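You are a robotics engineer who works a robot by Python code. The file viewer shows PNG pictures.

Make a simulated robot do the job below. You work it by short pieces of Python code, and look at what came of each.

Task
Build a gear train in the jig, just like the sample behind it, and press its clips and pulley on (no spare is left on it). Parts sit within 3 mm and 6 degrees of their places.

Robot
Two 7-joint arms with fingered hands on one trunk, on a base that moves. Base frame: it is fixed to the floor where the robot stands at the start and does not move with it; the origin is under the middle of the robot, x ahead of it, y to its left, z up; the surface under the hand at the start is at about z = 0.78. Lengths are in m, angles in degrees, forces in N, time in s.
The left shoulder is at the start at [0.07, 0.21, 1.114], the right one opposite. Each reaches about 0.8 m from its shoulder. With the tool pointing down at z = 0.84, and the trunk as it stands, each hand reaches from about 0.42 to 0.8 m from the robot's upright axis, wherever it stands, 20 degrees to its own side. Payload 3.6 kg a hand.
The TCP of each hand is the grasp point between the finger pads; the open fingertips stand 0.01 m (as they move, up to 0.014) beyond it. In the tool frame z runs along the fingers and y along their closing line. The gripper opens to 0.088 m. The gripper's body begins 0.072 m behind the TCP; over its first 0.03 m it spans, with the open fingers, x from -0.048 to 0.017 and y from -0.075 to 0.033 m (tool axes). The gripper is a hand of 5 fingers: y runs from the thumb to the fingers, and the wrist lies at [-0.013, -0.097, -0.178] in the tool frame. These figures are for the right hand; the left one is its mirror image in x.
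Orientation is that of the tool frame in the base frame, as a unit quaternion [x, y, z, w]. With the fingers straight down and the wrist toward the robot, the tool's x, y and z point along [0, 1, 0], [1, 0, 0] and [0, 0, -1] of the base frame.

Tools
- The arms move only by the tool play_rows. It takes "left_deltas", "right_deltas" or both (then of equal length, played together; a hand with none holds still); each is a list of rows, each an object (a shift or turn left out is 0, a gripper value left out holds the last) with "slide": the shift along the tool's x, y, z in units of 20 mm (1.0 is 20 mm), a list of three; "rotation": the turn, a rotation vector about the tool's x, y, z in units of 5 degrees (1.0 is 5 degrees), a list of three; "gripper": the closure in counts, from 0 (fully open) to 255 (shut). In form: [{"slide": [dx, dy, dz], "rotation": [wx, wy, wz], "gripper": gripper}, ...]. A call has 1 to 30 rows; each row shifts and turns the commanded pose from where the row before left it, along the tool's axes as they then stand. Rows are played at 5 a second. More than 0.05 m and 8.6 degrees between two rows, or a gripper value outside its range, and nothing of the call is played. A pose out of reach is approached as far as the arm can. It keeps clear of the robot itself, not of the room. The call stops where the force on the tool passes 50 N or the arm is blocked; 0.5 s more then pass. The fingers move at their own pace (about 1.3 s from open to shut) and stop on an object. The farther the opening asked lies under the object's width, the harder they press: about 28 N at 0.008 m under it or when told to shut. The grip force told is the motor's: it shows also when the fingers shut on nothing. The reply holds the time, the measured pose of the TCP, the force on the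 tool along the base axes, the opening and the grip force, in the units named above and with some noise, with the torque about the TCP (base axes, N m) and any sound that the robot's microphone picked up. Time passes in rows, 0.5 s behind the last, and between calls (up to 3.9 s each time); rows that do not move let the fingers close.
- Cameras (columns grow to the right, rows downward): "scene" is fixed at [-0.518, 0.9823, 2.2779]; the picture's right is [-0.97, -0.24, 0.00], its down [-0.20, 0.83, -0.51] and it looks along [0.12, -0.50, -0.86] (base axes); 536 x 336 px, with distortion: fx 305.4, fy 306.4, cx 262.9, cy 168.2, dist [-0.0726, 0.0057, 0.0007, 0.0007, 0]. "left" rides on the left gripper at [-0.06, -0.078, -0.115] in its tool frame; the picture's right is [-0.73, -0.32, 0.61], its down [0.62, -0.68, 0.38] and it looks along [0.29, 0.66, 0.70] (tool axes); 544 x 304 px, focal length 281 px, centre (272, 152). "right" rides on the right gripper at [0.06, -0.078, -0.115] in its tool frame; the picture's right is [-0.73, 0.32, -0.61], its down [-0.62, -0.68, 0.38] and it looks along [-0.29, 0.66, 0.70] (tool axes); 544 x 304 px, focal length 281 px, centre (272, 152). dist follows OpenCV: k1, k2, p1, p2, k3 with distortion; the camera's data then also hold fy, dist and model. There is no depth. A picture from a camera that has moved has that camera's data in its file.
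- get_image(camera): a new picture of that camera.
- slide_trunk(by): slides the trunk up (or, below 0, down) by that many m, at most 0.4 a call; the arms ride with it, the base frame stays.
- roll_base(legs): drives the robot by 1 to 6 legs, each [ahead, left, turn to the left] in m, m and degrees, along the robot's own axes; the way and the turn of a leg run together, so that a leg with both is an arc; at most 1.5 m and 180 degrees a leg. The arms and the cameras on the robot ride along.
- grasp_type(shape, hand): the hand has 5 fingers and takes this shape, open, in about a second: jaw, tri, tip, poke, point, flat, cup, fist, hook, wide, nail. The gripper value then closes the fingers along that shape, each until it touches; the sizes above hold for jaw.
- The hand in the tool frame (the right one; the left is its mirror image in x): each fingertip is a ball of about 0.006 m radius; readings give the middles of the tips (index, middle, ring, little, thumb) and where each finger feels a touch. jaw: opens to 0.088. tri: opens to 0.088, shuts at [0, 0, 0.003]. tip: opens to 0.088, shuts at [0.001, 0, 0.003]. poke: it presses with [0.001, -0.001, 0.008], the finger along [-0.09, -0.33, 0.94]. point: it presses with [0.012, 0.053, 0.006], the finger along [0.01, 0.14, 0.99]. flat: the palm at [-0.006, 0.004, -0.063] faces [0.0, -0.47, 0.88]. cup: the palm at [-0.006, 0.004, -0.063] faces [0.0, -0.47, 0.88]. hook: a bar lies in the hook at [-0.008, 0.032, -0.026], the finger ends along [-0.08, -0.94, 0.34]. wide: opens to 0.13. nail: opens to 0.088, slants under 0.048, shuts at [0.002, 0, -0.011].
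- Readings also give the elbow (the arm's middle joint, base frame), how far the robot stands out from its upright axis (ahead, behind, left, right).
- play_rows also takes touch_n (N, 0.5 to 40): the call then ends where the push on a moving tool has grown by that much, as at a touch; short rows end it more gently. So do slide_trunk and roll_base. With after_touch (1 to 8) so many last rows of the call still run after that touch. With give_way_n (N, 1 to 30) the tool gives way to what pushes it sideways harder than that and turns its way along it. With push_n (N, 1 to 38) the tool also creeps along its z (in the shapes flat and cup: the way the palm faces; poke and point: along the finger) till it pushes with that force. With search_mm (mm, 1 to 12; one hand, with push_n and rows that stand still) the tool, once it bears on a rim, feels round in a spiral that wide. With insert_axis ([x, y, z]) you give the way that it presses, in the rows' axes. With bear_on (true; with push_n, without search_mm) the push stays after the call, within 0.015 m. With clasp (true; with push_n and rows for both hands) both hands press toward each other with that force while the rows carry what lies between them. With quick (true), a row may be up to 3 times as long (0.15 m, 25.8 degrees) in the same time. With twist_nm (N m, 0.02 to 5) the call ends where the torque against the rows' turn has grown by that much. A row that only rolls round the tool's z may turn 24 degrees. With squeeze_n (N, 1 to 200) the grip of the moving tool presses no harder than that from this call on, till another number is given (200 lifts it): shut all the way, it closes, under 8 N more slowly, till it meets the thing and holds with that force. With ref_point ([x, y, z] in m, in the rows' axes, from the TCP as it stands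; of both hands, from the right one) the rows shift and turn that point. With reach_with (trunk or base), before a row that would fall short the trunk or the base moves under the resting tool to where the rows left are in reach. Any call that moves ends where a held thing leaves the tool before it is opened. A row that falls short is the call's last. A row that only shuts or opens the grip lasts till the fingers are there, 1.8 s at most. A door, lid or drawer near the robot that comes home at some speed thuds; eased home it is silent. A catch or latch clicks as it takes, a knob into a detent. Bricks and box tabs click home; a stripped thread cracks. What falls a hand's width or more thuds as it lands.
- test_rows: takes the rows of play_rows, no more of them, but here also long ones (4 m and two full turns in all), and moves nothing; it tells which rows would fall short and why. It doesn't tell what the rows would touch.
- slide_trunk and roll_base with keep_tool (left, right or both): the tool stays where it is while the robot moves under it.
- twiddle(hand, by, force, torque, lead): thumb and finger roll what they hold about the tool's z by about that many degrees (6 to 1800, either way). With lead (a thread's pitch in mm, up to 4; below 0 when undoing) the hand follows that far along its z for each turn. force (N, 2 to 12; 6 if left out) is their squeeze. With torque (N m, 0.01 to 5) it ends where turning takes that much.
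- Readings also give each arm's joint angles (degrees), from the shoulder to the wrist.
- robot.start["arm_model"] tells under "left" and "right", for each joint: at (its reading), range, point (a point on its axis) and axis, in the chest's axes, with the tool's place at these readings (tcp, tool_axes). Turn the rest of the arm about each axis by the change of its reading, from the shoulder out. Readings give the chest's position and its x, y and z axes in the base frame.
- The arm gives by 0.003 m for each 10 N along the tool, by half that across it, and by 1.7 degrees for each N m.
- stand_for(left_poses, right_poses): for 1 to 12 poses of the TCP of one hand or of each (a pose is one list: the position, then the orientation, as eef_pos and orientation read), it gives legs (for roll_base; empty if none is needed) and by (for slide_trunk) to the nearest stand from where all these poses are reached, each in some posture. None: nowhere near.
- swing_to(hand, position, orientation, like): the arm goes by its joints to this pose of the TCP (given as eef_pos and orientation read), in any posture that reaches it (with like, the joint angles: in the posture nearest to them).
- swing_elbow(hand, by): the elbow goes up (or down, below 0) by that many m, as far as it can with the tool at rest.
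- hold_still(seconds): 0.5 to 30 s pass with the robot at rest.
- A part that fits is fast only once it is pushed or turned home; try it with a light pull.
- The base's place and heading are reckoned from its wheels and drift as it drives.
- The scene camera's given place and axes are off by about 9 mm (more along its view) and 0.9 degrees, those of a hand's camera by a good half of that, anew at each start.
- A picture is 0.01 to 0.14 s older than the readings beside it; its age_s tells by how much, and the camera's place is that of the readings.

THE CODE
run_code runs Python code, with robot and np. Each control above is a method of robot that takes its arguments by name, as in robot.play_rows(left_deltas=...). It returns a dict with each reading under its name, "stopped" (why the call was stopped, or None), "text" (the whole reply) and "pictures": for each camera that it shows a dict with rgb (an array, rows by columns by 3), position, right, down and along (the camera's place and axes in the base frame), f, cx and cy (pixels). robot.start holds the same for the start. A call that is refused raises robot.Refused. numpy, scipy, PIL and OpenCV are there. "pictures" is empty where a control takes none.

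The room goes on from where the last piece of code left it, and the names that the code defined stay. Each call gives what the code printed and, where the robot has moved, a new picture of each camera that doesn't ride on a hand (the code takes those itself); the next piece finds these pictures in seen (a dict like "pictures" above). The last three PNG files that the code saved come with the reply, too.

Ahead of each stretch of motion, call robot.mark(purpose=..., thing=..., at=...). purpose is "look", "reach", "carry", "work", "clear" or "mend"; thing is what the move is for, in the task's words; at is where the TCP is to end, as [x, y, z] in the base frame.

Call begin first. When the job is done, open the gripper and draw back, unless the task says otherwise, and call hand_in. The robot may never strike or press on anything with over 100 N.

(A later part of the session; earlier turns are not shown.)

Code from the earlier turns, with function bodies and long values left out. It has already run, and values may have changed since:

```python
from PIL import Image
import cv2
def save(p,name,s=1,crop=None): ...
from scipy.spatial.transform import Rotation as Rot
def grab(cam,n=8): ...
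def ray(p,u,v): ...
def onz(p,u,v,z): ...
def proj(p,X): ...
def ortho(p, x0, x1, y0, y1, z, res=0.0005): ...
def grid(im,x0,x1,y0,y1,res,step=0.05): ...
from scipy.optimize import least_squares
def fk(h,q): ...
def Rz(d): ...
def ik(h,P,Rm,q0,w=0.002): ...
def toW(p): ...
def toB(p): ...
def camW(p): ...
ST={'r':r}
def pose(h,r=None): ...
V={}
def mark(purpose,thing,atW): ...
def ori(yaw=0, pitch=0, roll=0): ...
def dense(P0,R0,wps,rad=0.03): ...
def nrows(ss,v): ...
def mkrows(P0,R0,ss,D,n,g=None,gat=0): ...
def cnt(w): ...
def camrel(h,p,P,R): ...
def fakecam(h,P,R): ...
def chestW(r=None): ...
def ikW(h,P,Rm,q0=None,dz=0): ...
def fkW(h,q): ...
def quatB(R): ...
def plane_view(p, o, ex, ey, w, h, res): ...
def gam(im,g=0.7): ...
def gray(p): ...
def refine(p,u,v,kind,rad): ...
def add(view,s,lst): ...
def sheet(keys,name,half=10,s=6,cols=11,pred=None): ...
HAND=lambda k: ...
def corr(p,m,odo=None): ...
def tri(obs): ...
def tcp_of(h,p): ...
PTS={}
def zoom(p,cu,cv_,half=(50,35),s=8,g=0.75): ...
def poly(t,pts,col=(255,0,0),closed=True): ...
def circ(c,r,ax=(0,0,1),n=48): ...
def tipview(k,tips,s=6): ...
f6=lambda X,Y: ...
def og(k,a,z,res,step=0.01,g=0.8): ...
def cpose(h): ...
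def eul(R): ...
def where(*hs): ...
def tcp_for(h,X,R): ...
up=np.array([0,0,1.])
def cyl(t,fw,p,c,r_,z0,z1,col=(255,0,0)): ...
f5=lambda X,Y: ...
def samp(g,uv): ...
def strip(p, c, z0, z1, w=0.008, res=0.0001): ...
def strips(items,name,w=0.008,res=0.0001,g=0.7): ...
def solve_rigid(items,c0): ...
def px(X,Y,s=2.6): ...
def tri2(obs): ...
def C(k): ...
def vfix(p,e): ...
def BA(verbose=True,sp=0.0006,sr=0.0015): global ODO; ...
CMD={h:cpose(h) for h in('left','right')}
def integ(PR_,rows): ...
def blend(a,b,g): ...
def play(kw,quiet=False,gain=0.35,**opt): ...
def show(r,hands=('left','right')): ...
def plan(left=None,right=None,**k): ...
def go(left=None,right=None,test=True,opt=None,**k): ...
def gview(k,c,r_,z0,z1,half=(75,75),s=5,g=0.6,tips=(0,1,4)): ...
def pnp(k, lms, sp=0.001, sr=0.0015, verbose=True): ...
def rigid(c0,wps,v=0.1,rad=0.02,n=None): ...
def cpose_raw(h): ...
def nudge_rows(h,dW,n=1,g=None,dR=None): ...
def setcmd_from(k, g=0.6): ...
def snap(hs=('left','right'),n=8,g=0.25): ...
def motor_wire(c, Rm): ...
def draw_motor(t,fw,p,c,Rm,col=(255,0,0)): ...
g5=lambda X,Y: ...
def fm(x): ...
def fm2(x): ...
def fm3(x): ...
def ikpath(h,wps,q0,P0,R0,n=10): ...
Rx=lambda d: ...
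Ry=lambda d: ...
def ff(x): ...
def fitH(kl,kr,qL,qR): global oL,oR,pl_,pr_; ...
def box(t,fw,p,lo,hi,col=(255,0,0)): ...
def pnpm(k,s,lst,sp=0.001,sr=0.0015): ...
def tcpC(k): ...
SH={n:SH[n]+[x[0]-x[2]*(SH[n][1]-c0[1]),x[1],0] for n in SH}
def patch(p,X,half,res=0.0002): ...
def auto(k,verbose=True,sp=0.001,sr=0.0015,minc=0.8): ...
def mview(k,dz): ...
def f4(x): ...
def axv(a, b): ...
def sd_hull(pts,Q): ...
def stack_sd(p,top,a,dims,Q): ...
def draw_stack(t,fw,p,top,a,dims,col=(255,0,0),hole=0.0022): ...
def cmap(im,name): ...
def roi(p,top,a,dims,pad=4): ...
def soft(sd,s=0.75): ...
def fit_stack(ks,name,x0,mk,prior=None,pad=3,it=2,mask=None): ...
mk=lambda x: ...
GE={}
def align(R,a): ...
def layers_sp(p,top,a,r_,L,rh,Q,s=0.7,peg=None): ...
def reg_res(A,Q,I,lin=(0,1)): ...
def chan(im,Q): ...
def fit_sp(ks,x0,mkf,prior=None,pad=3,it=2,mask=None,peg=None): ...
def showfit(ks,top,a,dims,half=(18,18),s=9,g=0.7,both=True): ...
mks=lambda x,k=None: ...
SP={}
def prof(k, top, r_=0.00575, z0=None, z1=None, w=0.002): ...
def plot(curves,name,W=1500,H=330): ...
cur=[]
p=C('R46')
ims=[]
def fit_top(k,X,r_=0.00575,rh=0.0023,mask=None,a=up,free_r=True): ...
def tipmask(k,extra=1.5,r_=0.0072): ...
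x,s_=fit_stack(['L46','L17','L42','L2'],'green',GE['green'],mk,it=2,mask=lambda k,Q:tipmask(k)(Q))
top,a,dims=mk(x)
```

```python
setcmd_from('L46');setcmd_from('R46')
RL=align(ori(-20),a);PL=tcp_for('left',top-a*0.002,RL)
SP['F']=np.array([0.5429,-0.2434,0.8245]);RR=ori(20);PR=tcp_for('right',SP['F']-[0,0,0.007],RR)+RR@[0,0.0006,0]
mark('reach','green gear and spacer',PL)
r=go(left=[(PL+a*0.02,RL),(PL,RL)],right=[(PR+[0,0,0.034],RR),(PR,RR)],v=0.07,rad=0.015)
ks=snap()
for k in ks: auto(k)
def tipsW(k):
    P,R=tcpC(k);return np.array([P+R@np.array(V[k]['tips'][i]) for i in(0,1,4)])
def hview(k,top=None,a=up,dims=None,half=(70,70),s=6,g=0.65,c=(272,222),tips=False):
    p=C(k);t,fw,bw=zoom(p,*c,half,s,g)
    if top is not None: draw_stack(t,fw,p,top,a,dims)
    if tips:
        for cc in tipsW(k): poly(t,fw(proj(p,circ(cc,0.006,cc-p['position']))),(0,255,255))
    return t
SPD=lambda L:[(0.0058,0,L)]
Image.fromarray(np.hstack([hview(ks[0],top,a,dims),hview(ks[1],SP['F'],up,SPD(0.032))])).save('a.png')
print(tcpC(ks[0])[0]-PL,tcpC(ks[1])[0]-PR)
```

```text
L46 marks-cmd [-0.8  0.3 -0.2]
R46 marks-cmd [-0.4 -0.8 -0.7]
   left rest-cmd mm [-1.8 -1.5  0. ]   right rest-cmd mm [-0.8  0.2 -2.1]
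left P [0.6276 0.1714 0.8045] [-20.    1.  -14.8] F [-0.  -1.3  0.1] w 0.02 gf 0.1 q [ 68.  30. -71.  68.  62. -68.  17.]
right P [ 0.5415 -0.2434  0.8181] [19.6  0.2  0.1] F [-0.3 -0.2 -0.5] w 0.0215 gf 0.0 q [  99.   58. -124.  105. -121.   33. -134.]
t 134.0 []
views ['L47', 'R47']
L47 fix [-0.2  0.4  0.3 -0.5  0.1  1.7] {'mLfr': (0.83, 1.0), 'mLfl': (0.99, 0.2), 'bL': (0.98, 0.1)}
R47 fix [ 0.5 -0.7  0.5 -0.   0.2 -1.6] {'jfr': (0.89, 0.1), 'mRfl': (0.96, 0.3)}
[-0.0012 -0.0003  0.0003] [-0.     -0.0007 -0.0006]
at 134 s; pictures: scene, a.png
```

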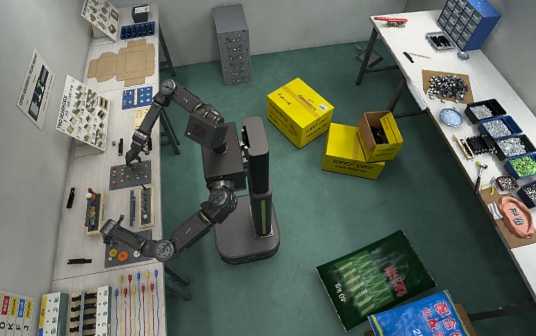

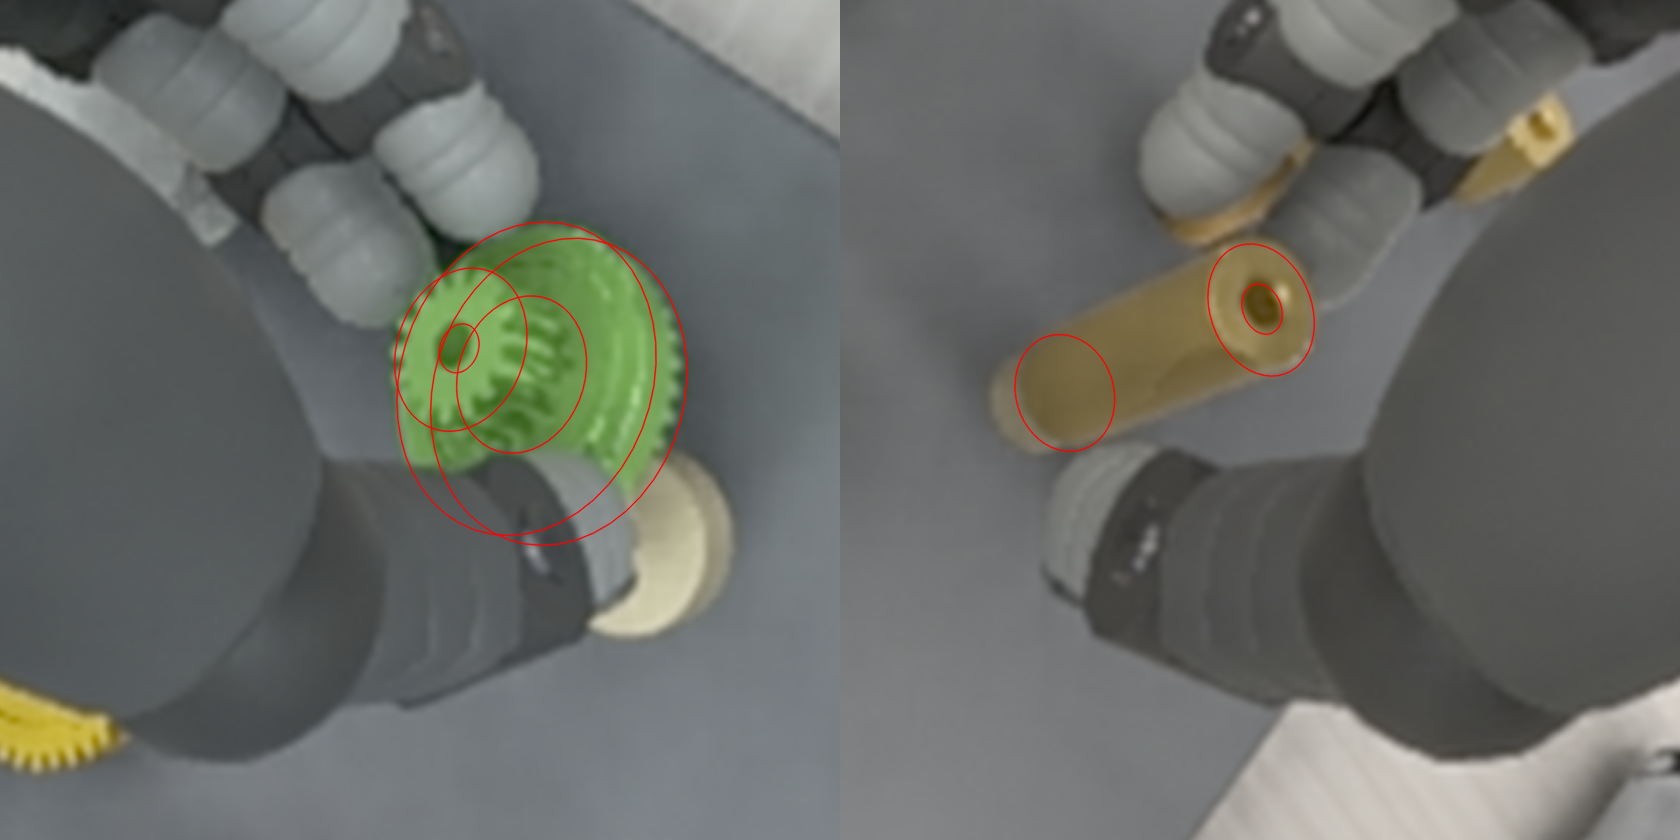

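```python
setcmd_from('L47');setcmd_from('R47')
kw={'left_deltas':nudge_rows('left',PL-a*0.0004-CMD['left'][0],1,255),'right_deltas':nudge_rows('right',PR-CMD['right'][0],1,255)}
r=play(kw,squeeze_n=4)
ks=snap()
for k in ks: auto(k)
Image.fromarray(np.hstack([hview(ks[0],top,a,dims),hview(ks[1],SP['F'],up,SPD(0.032))])).save('a.png')
print(tcpC(ks[0])[0]-PL,tcpC(ks[1])[0]-PR)
```

```text
L47 marks-cmd [-0.6  0.2  0.3]
R47 marks-cmd [ 0.2 -0.8  0.2]
   left rest-cmd mm [ 0.5 -1.   0.4]   right rest-cmd mm [0.6 0.5 0.3]
left P [0.6298 0.172  0.8045] [-20.    0.9 -14.8] F [-0.2 -0.8  1.9] w 0.002 gf 4.4 q [ 68.  30. -71.  68.  63. -68.  16.]
   tips [[-0.0082, 0.0076, 0.0035], [0.0073, 0.0081, 0.0026], [0.0, -0.0095, 0.0034]] touch [[-0.0051, 0.0037, 0.0047], [0.0041, 0.0051, 0.0043], None, None, [-0.0011, -0.007, 0.0052]]
right P [ 0.5429 -0.2431  0.8205] [19.6  0.2  0.1] F [0.6 0.1 0.3] w 0.0047 gf 4.2 q [  99.   58. -124.  105. -121.   33. -134.]
   tips [[0.0075, 0.0058, 0.0033], [-0.0069, 0.0079, 0.004], [0.0007, -0.0106, 0.0024]] touch [[0.0049, 0.0043, 0.0031], [-0.0052, 0.0054, 0.0025], None, None, [0.0002, -0.0055, 0.0023]]
t 135.8 []
views ['L48', 'R48']
L48 fix [0.2 0.2 0.7 1.2 0.1 1. ] {'mLfr': (0.98, 0.5), 'mLfl': (0.97, 0.3), 'bL': (0.98, 0.2)}
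R48 fix [ 0.2  0.4  0.3  0.2  0.1 -0.2] {'jfr': (0.98, 0.1), 'mRfl': (0.96, 0.1)}
[ 0.0002 -0.0001  0.0006] [0.0005 0.0006 0.0004]
at 136 s; pictures: scene, a.png
```

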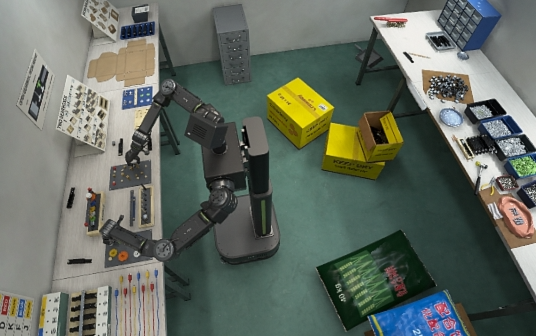

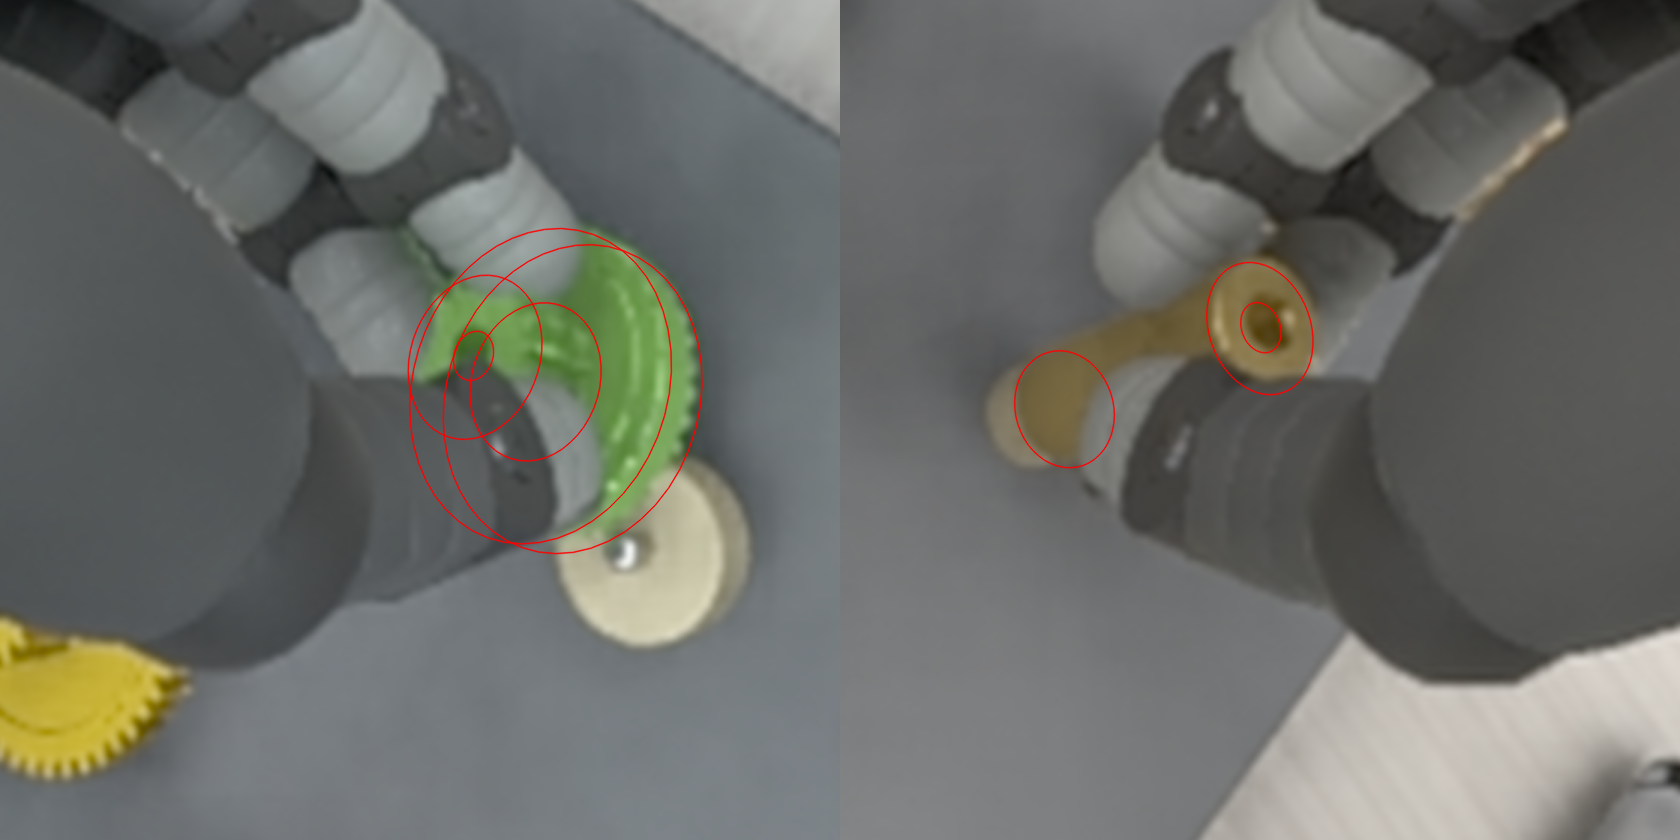

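```python
def to_tool(k,X,a=None):
    P,R=tcpC(k);return (R.T@(X-P),R.T@a)
def to_W(PR_,h):
    P,R=PR_;return P+R@h[0],R@h[1]
HL=to_tool('L48',top,a);HR=to_tool('R48',SP['F'],up);print(HL,HR)
mark('carry','green gear and spacer',CMD['left'][0]+[0,0,0.03])
r=go(left=[(CMD['left'][0]+[0.002,0,0.03],CMD['left'][1])],right=[(CMD['right'][0]+[0,0,0.03],CMD['right'][1])],v=0.04)
ks=snap()
for k in ks: auto(k)
Image.fromarray(np.hstack([hview(ks[0],*to_W(tcpC(ks[0]),HL),dims),hview(ks[1],*to_W(tcpC(ks[1]),HR),SPD(0.032))])).save('a.png')
```

```text
(array([-0.    , -0.0001,  0.0013]), array([-0.0021,  0.0021, -1.    ])) (array([-0.0004, -0.    , -0.0039]), array([ 0.0032,  0.0012, -1.    ]))
   left rest-cmd mm [-0.2 -0.5  0.2]   right rest-cmd mm [-0.3  0.8 -0.2]
left P [0.6313 0.1721 0.8344] [-19.9   0.9 -14.7] F [ 0.1 -0.4  1.2] w 0.0021 gf 3.6 q [ 70.  30. -70.  69.  64. -71.  16.]
   tips [[-0.0082, 0.0076, 0.0035], [0.0072, 0.0075, 0.0041], [0.0, -0.0095, 0.0034]] touch [[-0.0041, 0.005, 0.0036], [0.0032, 0.0051, 0.0043], None, None, [-0.0004, -0.0051, 0.003]]
right P [ 0.5423 -0.2426  0.8501] [19.6  0.2  0. ] F [ 0.4  0.5 -0.2] w 0.0048 gf 3.8 q [ 103.   59. -123.  107. -116.   36. -137.]
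   tips [[0.0075, 0.0058, 0.0033], [-0.0069, 0.0079, 0.004], [0.0007, -0.0106, 0.0024]] touch [[0.0033, 0.0035, 0.0035], [-0.0049, 0.005, 0.0035], None, None, [-0.0001, -0.0048, 0.0016]]
t 137.7 []
views ['L49', 'R49']
L49 fix [ 0.3  0.5 -0.   1.1  0.1  0.5] {'mLfr': (0.98, 0.6), 'mLfl': (0.99, 0.3), 'bL': (0.96, 0.2)}
R49 fix [ 0.   0.4  0.8  0.3 -0.2 -0.2] {'jfr': (0.98, 0.1), 'mRfl': (0.98, 0.1)}
at 138 s; pictures: scene, a.png
```

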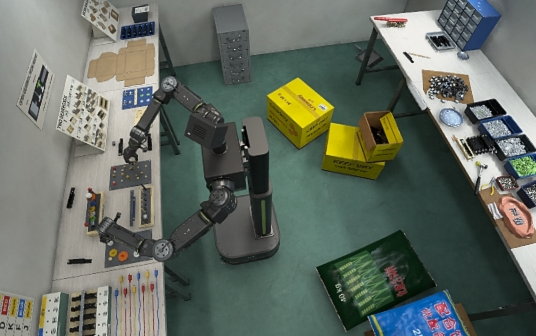

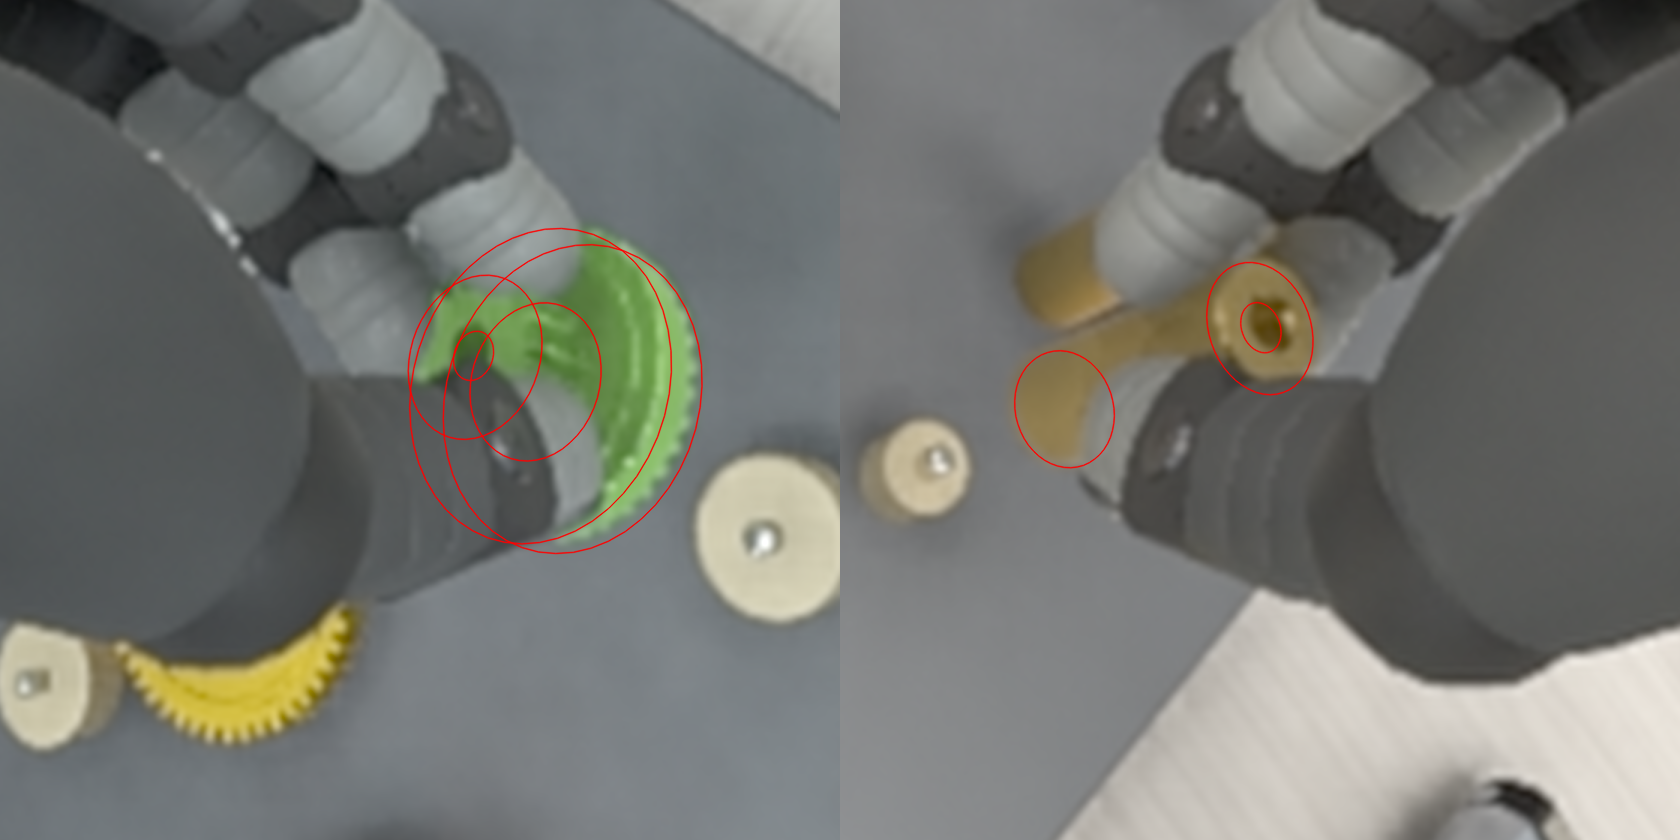

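```python
def sees(h,P,R,X):
    p=dict(V['L49' if h=='left' else 'R49']);p.update(fakecam(h,np.array(P),R));d=X-p['position'];u=proj(p,X)
    return 'uv %s dist %.3f az %.0f el %.0f'%(np.round(u),np.linalg.norm(d),np.degrees(np.arctan2(d[1],d[0])),np.degrees(np.arcsin(-d[2]/np.linalg.norm(d))))
S=lambda n,z=0.853:np.r_[SH[n][:2],z]
for P in[(0.56,0.15,0.88),(0.58,0.17,0.85),(0.6,0.15,0.85),(0.55,0.12,0.89),(0.62,0.17,0.88)]:
    for yw in(-20,-35,-50):
        print('L',P,yw,'|',sees('left',P,ori(yw),S('s5')),'|',sees('left',P,ori(yw),S('s2')))
for P in[(0.4984,-0.0551,0.89),(0.53,-0.11,0.89),(0.56,-0.14,0.88),(0.6,-0.14,0.86),(0.56,-0.2,0.86)]:
    for yw in(20,35,45):
        print('R',P,yw,'|',sees('right',P,ori(yw),S('s1')),'|',sees('right',P,ori(yw),S('s4')))
```

```text
L (0.56, 0.15, 0.88) -20 | uv [ 692. -105.] dist 0.228 az -79 el 38 | uv [564.  63.] dist 0.173 az -71 el 55
L (0.56, 0.15, 0.88) -35 | uv [537. -96.] dist 0.248 az -80 el 35 | uv [490.  30.] dist 0.189 az -72 el 48
L (0.56, 0.15, 0.88) -50 | uv [432. -73.] dist 0.269 az -81 el 32 | uv [425.  20.] dist 0.206 az -76 el 43
L (0.58, 0.17, 0.85) -20 | uv [ 906. -298.] dist 0.225 az -86 el 30 | uv [708. -44.] dist 0.160 az -83 el 44
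L (0.58, 0.17, 0.85) -35 | uv [ 617. -223.] dist 0.248 az -86 el 27 | uv [563. -72.] dist 0.180 az -83 el 38
L (0.58, 0.17, 0.85) -50 | uv [ 461. -162.] dist 0.271 az -87 el 24 | uv [458. -68.] dist 0.200 az -85 el 34
L (0.6, 0.15, 0.85) -20 | uv [1038. -282.] dist 0.208 az -92 el 32 | uv [792.  21.] dist 0.146 az -94 el 50
L (0.6, 0.15, 0.85) -35 | uv [ 688. -224.] dist 0.230 az -91 el 29 | uv [633. -46.] dist 0.164 az -91 el 43
L (0.6, 0.15, 0.85) -50 | uv [ 507. -170.] dist 0.252 az -91 el 26 | uv [513. -62.] dist 0.183 az -92 el 37
L (0.55, 0.12, 0.89) -20 | uv [605. -21.] dist 0.214 az -74 el 45 | uv [494. 124.] dist 0.170 az -56 el 63
L (0.55, 0.12, 0.89) -35 | uv [498. -31.] dist 0.233 az -75 el 41 | uv [452.  91.] dist 0.182 az -62 el 56
L (0.55, 0.12, 0.89) -50 | uv [417. -22.] dist 0.252 az -77 el 37 | uv [408.  75.] dist 0.196 az -68 el 51
L (0.62, 0.17, 0.88) -20 | uv [1144. -233.] dist 0.243 az -98 el 36 | uv [909.  45.] dist 0.184 az -103 el 50
L (0.62, 0.17, 0.88) -35 | uv [ 754. -199.] dist 0.263 az -96 el 33 | uv [710. -34.] dist 0.200 az -99 el 45
L (0.62, 0.17, 0.88) -50 | uv [ 553. -155.] dist 0.285 az -96 el 30 | uv [567. -56.] dist 0.219 az -98 el 40
R (0.4984, -0.0551, 0.89) 20 | uv [136.  82.] dist 0.194 az 38 el 52 | uv [206. 182.] dist 0.179 az 0 el 58
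R (0.4984, -0.0551, 0.89) 35 | uv [175.  77.] dist 0.207 az 45 el 47 | uv [215. 177.] dist 0.183 az 14 el 56
R (0.4984, -0.0551, 0.89) 45 | uv [199.  78.] dist 0.215 az 50 el 45 | uv [222. 176.] dist 0.186 az 23 el 55
R (0.53, -0.11, 0.89) 20 | uv [17.  8.] dist 0.209 az 64 el 47 | uv [102. 127.] dist 0.173 az 41 el 61
R (0.53, -0.11, 0.89) 35 | uv [96.  1.] dist 0.227 az 66 el 42 | uv [135. 105.] dist 0.185 az 50 el 56
R (0.53, -0.11, 0.89) 45 | uv [140.   5.] dist 0.238 az 69 el 40 | uv [158.  97.] dist 0.192 az 56 el 52
R (0.56, -0.14, 0.88) 20 | uv [-116.  -67.] dist 0.216 az 78 el 41 | uv [-7. 83.] dist 0.169 az 69 el 57
R (0.56, -0.14, 0.88) 35 | uv [ 18. -69.] dist 0.235 az 79 el 37 | uv [58. 47.] dist 0.184 az 72 el 51
R (0.56, -0.14, 0.88) 45 | uv [ 86. -60.] dist 0.249 az 80 el 35 | uv [99. 36.] dist 0.194 az 74 el 47
R (0.6, -0.14, 0.86) 20 | uv [-383. -159.] dist 0.200 az 93 el 38 | uv [-202.   79.] dist 0.149 az 95 el 55
R (0.6, -0.14, 0.86) 35 | uv [-119. -154.] dist 0.221 az 91 el 34 | uv [-77.   3.] dist 0.165 az 92 el 48
R (0.6, -0.14, 0.86) 45 | uv [  -7. -137.] dist 0.235 az 91 el 31 | uv [ -5. -20.] dist 0.177 az 92 el 44
R (0.56, -0.2, 0.86) 20 | uv [-246. -267.] dist 0.253 az 81 el 29 | uv [-115.  -86.] dist 0.192 az 78 el 39
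R (0.56, -0.2, 0.86) 35 | uv [ -15. -197.] dist 0.275 az 81 el 26 | uv [ 24. -86.] dist 0.213 az 78 el 35
R (0.56, -0.2, 0.86) 45 | uv [  79. -158.] dist 0.290 az 82 el 25 | uv [ 92. -75.] dist 0.226 az 79 el 33
at 138 s; pictures: none, as the robot has not moved
```

```python
from matplotlib.path import Path as MPath
```

```text
Traceback (most recent call last):
  File "code100", line 1, in <module>
    from matplotlib.path import Path as MPath
ModuleNotFoundError: No module named 'matplotlib'
at 138 s; pictures: none, as the robot has not moved
```

```python
FREE=np.array([(470,-900),(2200,-900),(2200,1500),(380,1500),(380,625),(560,548),(612,495),(612,425),(575,380),(500,355),(440,355),(440,315),(470,292),(520,307),(575,297),(598,245),(567,182),(527,137),(527,80),(470,20)],float)/6+[202,152]
def freemask(k,Q):
    F=FREE.copy()
    if k[0]=='R':F[:,0]=543-F[:,0]
    F=F.astype(np.float32).reshape(-1,1,2)
    return np.array([cv2.pointPolygonTest(F,(float(u),float(v)),False)>0 for u,v in Q])
def inhand(k,name,H,dims,sz=0.4,st=1.0,sxy=2.0,mask=freemask,pad=3):
    P,R=tcpC(k);L=dims[-1][2]
    def mk_(x):
        at=H[1]+np.r_[np.radians(x[3:5]),0];at/=np.linalg.norm(at);return P+R@(H[0]+x[:3]/1000),R@at,dims
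    x,s_=fit_stack([k],name,np.zeros(5),mk_,prior=lambda x:np.r_[x[:2]/sxy,x[2]/sz,x[3:]/st]*1.5,it=2,mask=mask,pad=pad)
    t_,a_,_=mk_(x);print(k,'in hand',np.round(x,2),'bottom(tool)',np.round(R.T@(t_-a_*L-P)*1000,2));return to_tool(k,t_,a_)
DG=dims
HL2=inhand('L49','green',HL,DG);HR2=inhand('R49','spacer',HR,SPD(0.032),mask=lambda k,Q:freemask(k,Q)&(Q[:,1]>209))
u=px if False else None
Image.fromarray(np.hstack([hview('L49',*to_W(tcpC('L49'),HL2),DG,half=(42,42),s=10,c=(285,215)),hview('R49',*to_W(tcpC('R49'),HR2),SPD(0.032),half=(42,42),s=10,c=(259,215))])).save('a.png')
```

```text
L49 in hand [-0.01  1.11  0.04 -0.14 -0.09] bottom(tool) [ 0.02  1.   16.3 ]
R49 in hand [ 0.54 -0.13  0.01 -0.1   0.  ] bottom(tool) [ 0.1  -0.22 28.12]
at 138 s; pictures: a.png
```

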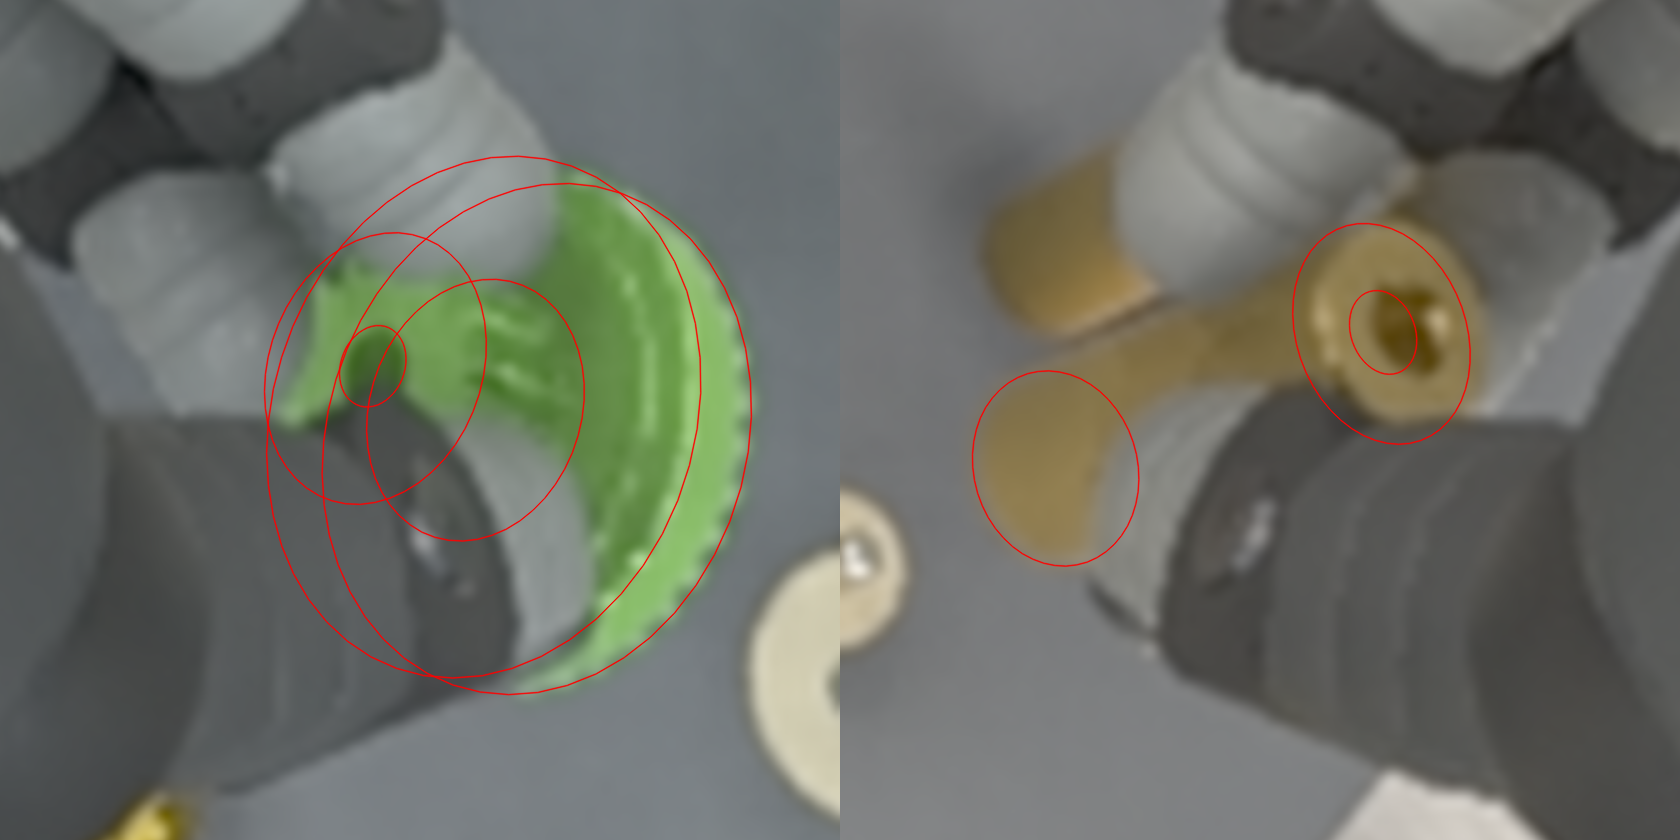

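```python
def pose_for(H,L,bottom,R0):
    a_=R0@H[1];v=np.cross(a_,up);s=np.linalg.norm(v);R=R0 if s<1e-9 else Rot.from_rotvec(v/s*np.arcsin(s)).as_matrix()@R0
    return np.asarray(bottom,float)-R@(H[0]-H[1]*L),R
HL=HL2;HR=HR2
PL,RL=pose_for(HL,0.0149,S('s1',0.8565),ori(-30));print(PL,eul(RL))
PRw,RRw=np.array([0.508,-0.085,0.903]),ori(32)
P0=CMD['left'][0];P1=CMD['right'][0]
kw=plan(left=[(np.array([0.57,0.095,0.885]),ori(-27,-5)),(PL+[0.004,0.002,0.012],RL),(PL,RL)],right=[(np.array([0.535,-0.2,0.895]),ori(24)),(PRw,RRw)],v=0.12,rad=0.025)
print(len(kw['left_deltas']),robot.test_rows(**kw)['text'][:200])
print(ikW('right',PRw,RRw,ST['r']['right_joint angles']),ikW('left',PL,RL,ST['r']['left_joint angles']))
print(robot.start['arm_model']['right'])
```

```text
[0.4985 0.0485 0.8727] [-30.    -0.26   0.03]
12 every row is in reach
left fingertips at the last pose, as now bent (base frame): [[0.256, 0.526, 0.868], [0.257, 0.541, 0.868], [0.246, 0.556, 0.924], [0.246, 0.566, 0.928], [0.239, 0.536, 0.869]]
ri
(array([  98.5352,   44.0144, -106.136 ,  114.5143, -116.7447,   50.9322, -130.0927]), np.float64(8.173027421339855e-07), np.float64(0.0017466946379902778), np.float64(29.485665442432293)) (array([  89.8073,   38.6964, -101.4821,  114.3757,   53.4935,  -56.0271,   58.8986]), np.float64(1.3092987869260183e-06), np.float64(0.0025808375041850235), np.float64(24.972899647796588))
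{'at': [116.65, -1.15, -96.39, 71.16, -97.95, 80.83, -106.44], 'range': [[-66.0, 170.0], [-23.0, 147.0], [-147.0, 147.0], [2.0, 144.0], [-164.0, 164.0], [-81.0, 81.0], [-172.0, 172.0]], 'point': [[0.0678, -0.1446, 0.0], [0.0678, -0.2125, -0.0001], [0.1499, -0.2108, 0.0413], [0.3426, -0.1777, 0.1349], [0.3966, -0.0983, 0.1525], [0.4597, 0.0892, 0.1613], [0.4929, 0.0893, 0.1175]], 'axis': [[0.0, -1.0, -0.002], [0.4503, 0.0018, -0.8929], [0.8927, 0.0191, 0.4502], [-0.4495, 0.1094, 0.8866], [0.3188, 0.9467, 0.0448], [-0.7643, 0.2848, -0.5786], [0.6042, 0.0026, -0.7968]], 'slides': [False, False, False, False, False, False, False], 'tcp': [0.5571, 0.1023, -0.0162], 'tool_axes': [[-0.0001, 1.0, 0.0031], [1.0, 0.0001, 0.003], [0.003, 0.0031, -1.0]]}
at 138 s; pictures: scene
```

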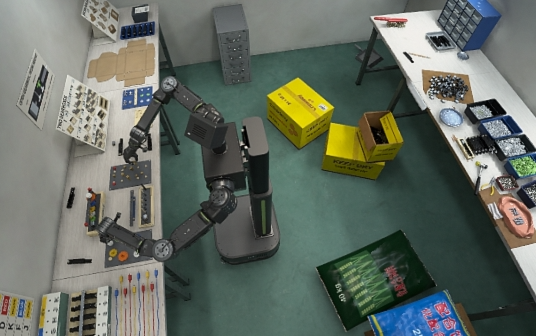

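```python
mark('carry','green gear',PL)
r=play(kw)
ks=snap()
for k in ks: auto(k)
def jigdraw(t,fw,p,col=(255,0,255)):
    for n in('s1','s2','s3','s4','s5'):
        cyl(t,fw,p,SH[n],0.0017,0.802,0.853,col);cyl(t,fw,p,SH[n],0.0045,0.802,0.802,col)
    for n in('pL','pR'):
        cyl(t,fw,p,SH[n],0.005,0.8503,0.8503,col);cyl(t,fw,p,SH[n],0.0025,0.8625,0.8625,col)
for k,nm in zip(ks,'ab'):
    p=C(k);t,fw,bw=zoom(p,272,152,(272,152),3,0.7);jigdraw(t,fw,p);draw_stack(t,fw,p,*to_W(tcpC(ks[0]),HL),DG);draw_stack(t,fw,p,*to_W(tcpC(ks[1]),HR),SPD(0.032));Image.fromarray(t).save(nm+'.png')
```

```text
left rest-cmd mm [-0.   0.4 -0.6]   right rest-cmd mm [0.4 0.3 0.6]
left P [0.4985 0.0489 0.8721] [-30.2  -0.4  -0.4] F [ 1.2 -0.5 -0.1] w 0.0023 gf 2.8 q [ 68.  38. -76. 114.  48. -70.  46.]
   tips [[-0.0082, 0.0076, 0.0035], [0.0078, 0.0081, 0.004], [0.0, -0.0095, 0.0034]] touch [[-0.0047, 0.0052, 0.0039], [0.0045, 0.0048, 0.004], None, None, [0.0004, -0.0059, 0.004]]
right P [ 0.5084 -0.0847  0.9036] [32.1 -0.1 -0.3] F [ 0.3  0.9 -0.7] w 0.002 gf 2.9 q [ 106.   42. -116.  115. -116.   46. -126.]
   tips [[0.0071, 0.0069, 0.0044], [-0.0069, 0.0079, 0.004], [0.0002, -0.0093, 0.0028]] touch [[0.0038, 0.0043, 0.0042], [-0.0051, 0.0054, 0.0042], None, None, [-0.0007, -0.0059, 0.0032]]
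t 140.9 []
views ['L50', 'R50']
L50 fix [-0.2  0.6 -0.7  0.2  0.4 -0.4] {'mRfl': (0.95, 0.4), 'b3': (0.99, 0.1), 'b4': (0.99, 0.0), 'b5': (0.91, 0.4), 'bR': (0.96, 0.3)}
R50 fix [-0.4  0.8 -0.   0.1  0.3  0.8] {'mLfr': (0.84, 0.1), 'b1': (0.99, 0.0), 'b2': (0.99, 0.1), 'b3': (0.99, 0.0), 'b4': (0.99, 0.1), 'b5': (0.99, 0.0)}
at 141 s; pictures: scene, a.png, b.png
```

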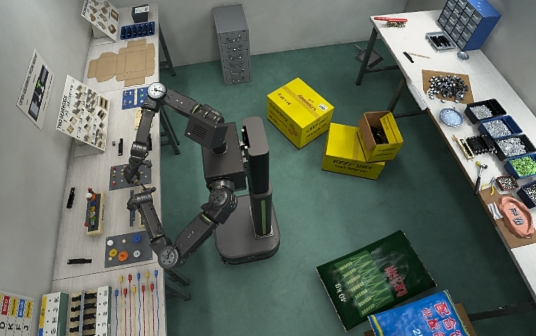

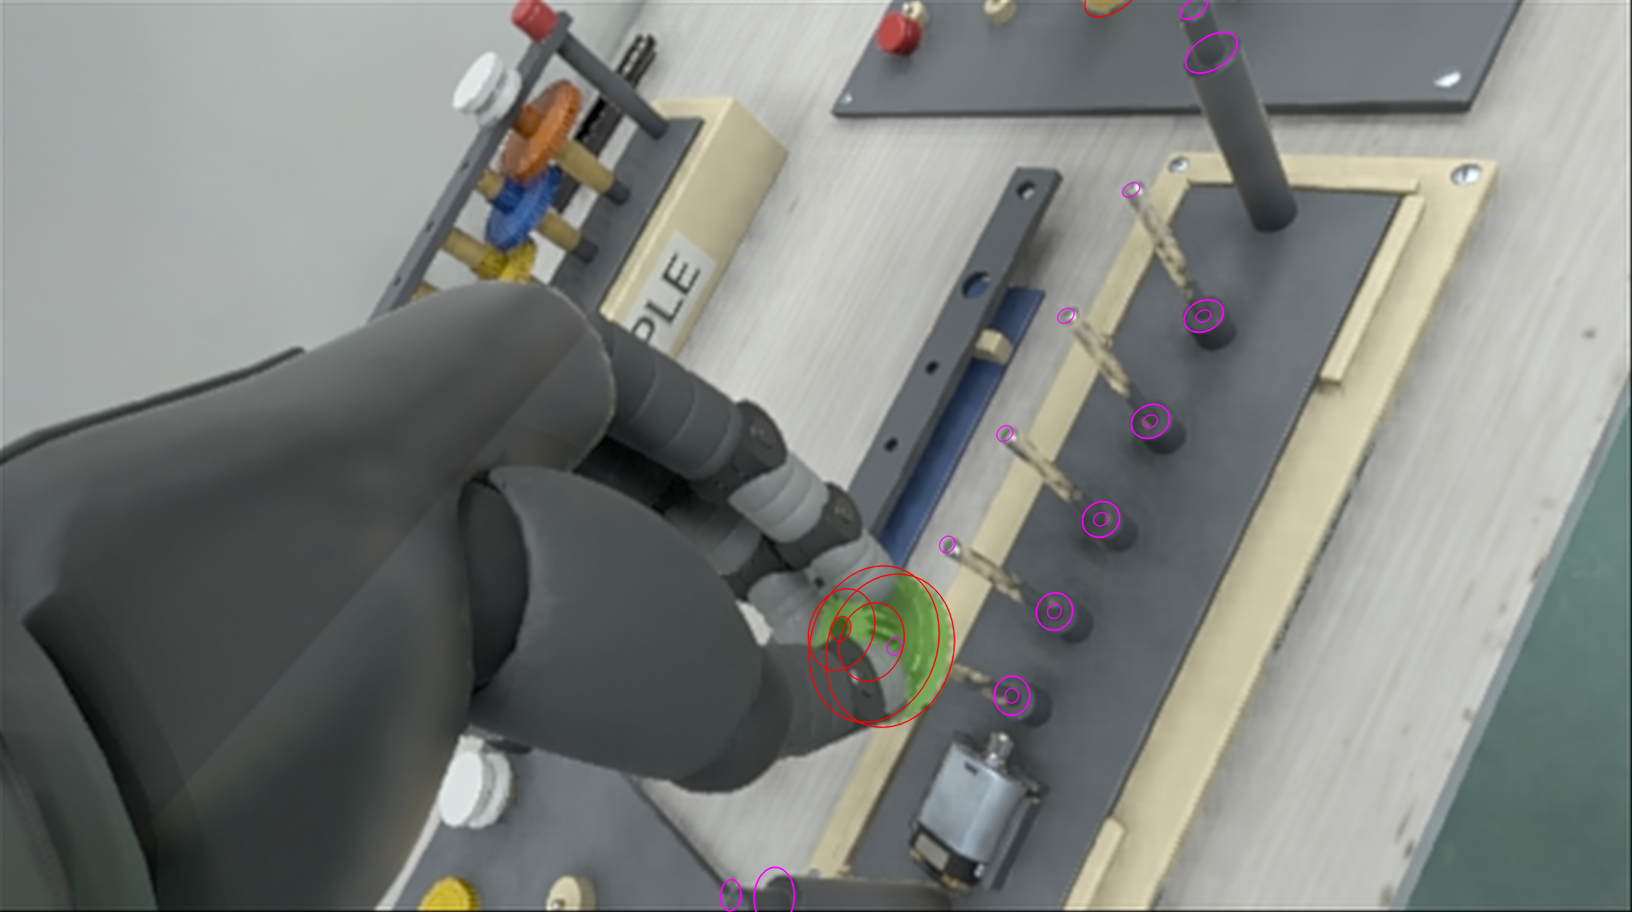

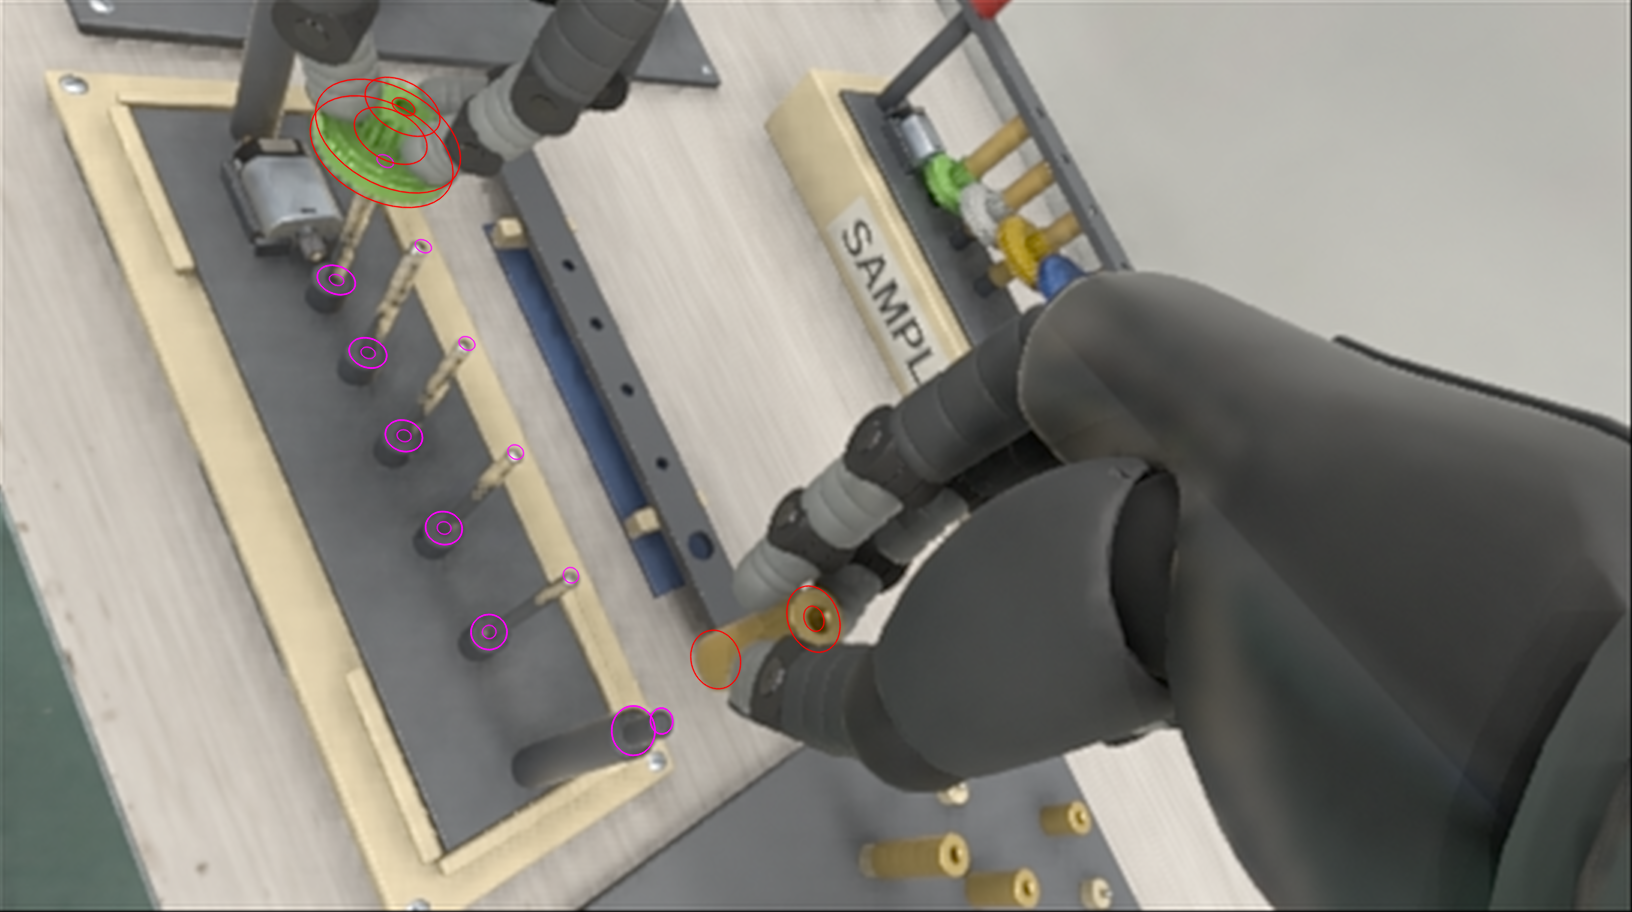

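```python
strips([(k,SH[n],0.79,0.862) for k in('L50','R50') for n in('s1','s2','s3','s4','s5')]+[('R46',SH['s5'],0.79,0.862)],'a.png',w=0.007)
def mk2(H0,k0,dims):
    t0,a0=to_W(tcpC(k0),H0)
    def mk_(x):
        a_=a0+np.r_[np.radians(x[3:5]),0];return t0+x[:3]/1000,a_/np.linalg.norm(a_),dims
    return mk_
def omask(k0):
    # for the other hand's view: leave out what lies behind or beside the holding fingertips
    def m(k,Q):
        if k==k0: return freemask(k,Q)
        p=C(k);ok=np.ones(len(Q),bool)
        for c in tipsW(k0): ok&=sd_hull(proj(p,circ(c,0.0075,c-p['position'])),Q)>1.5
        return ok
    return m
def two(ks,name,H,dims,target,sz=0.6,st=1.5,mask=None):
    m_=mk2(H,ks[0],dims);x,s_=fit_stack(ks,name,np.zeros(5),m_,prior=lambda x:np.r_[x[:2]/3,x[2]/sz,x[3:]/st]*1.5,it=2,mask=mask or omask(ks[0]))
    t_,a_,_=m_(x);b=t_-a_*dims[-1][2];print('shift',np.round(x,2),'bottom',np.round(b,4),'off',np.round((b[:2]-target[:2])*1000,2),'tilt',np.round(np.degrees(a_[:2]),1));return t_,a_,b
t_,a_,b=two(['L50','R50'],'green',HL,DG,S('s1'))
Image.fromarray(showfit(['L50','R50'],t_,a_,DG,(42,38),6)).save('b.png')
```

```text
shift [ 0.31 -0.18 -0.35  0.79 -2.48] bottom [0.4991 0.0492 0.8551] off [-0.21  1.28] tilt [ 1.  -2.6]
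at 141 s; pictures: a.png, b.png
```

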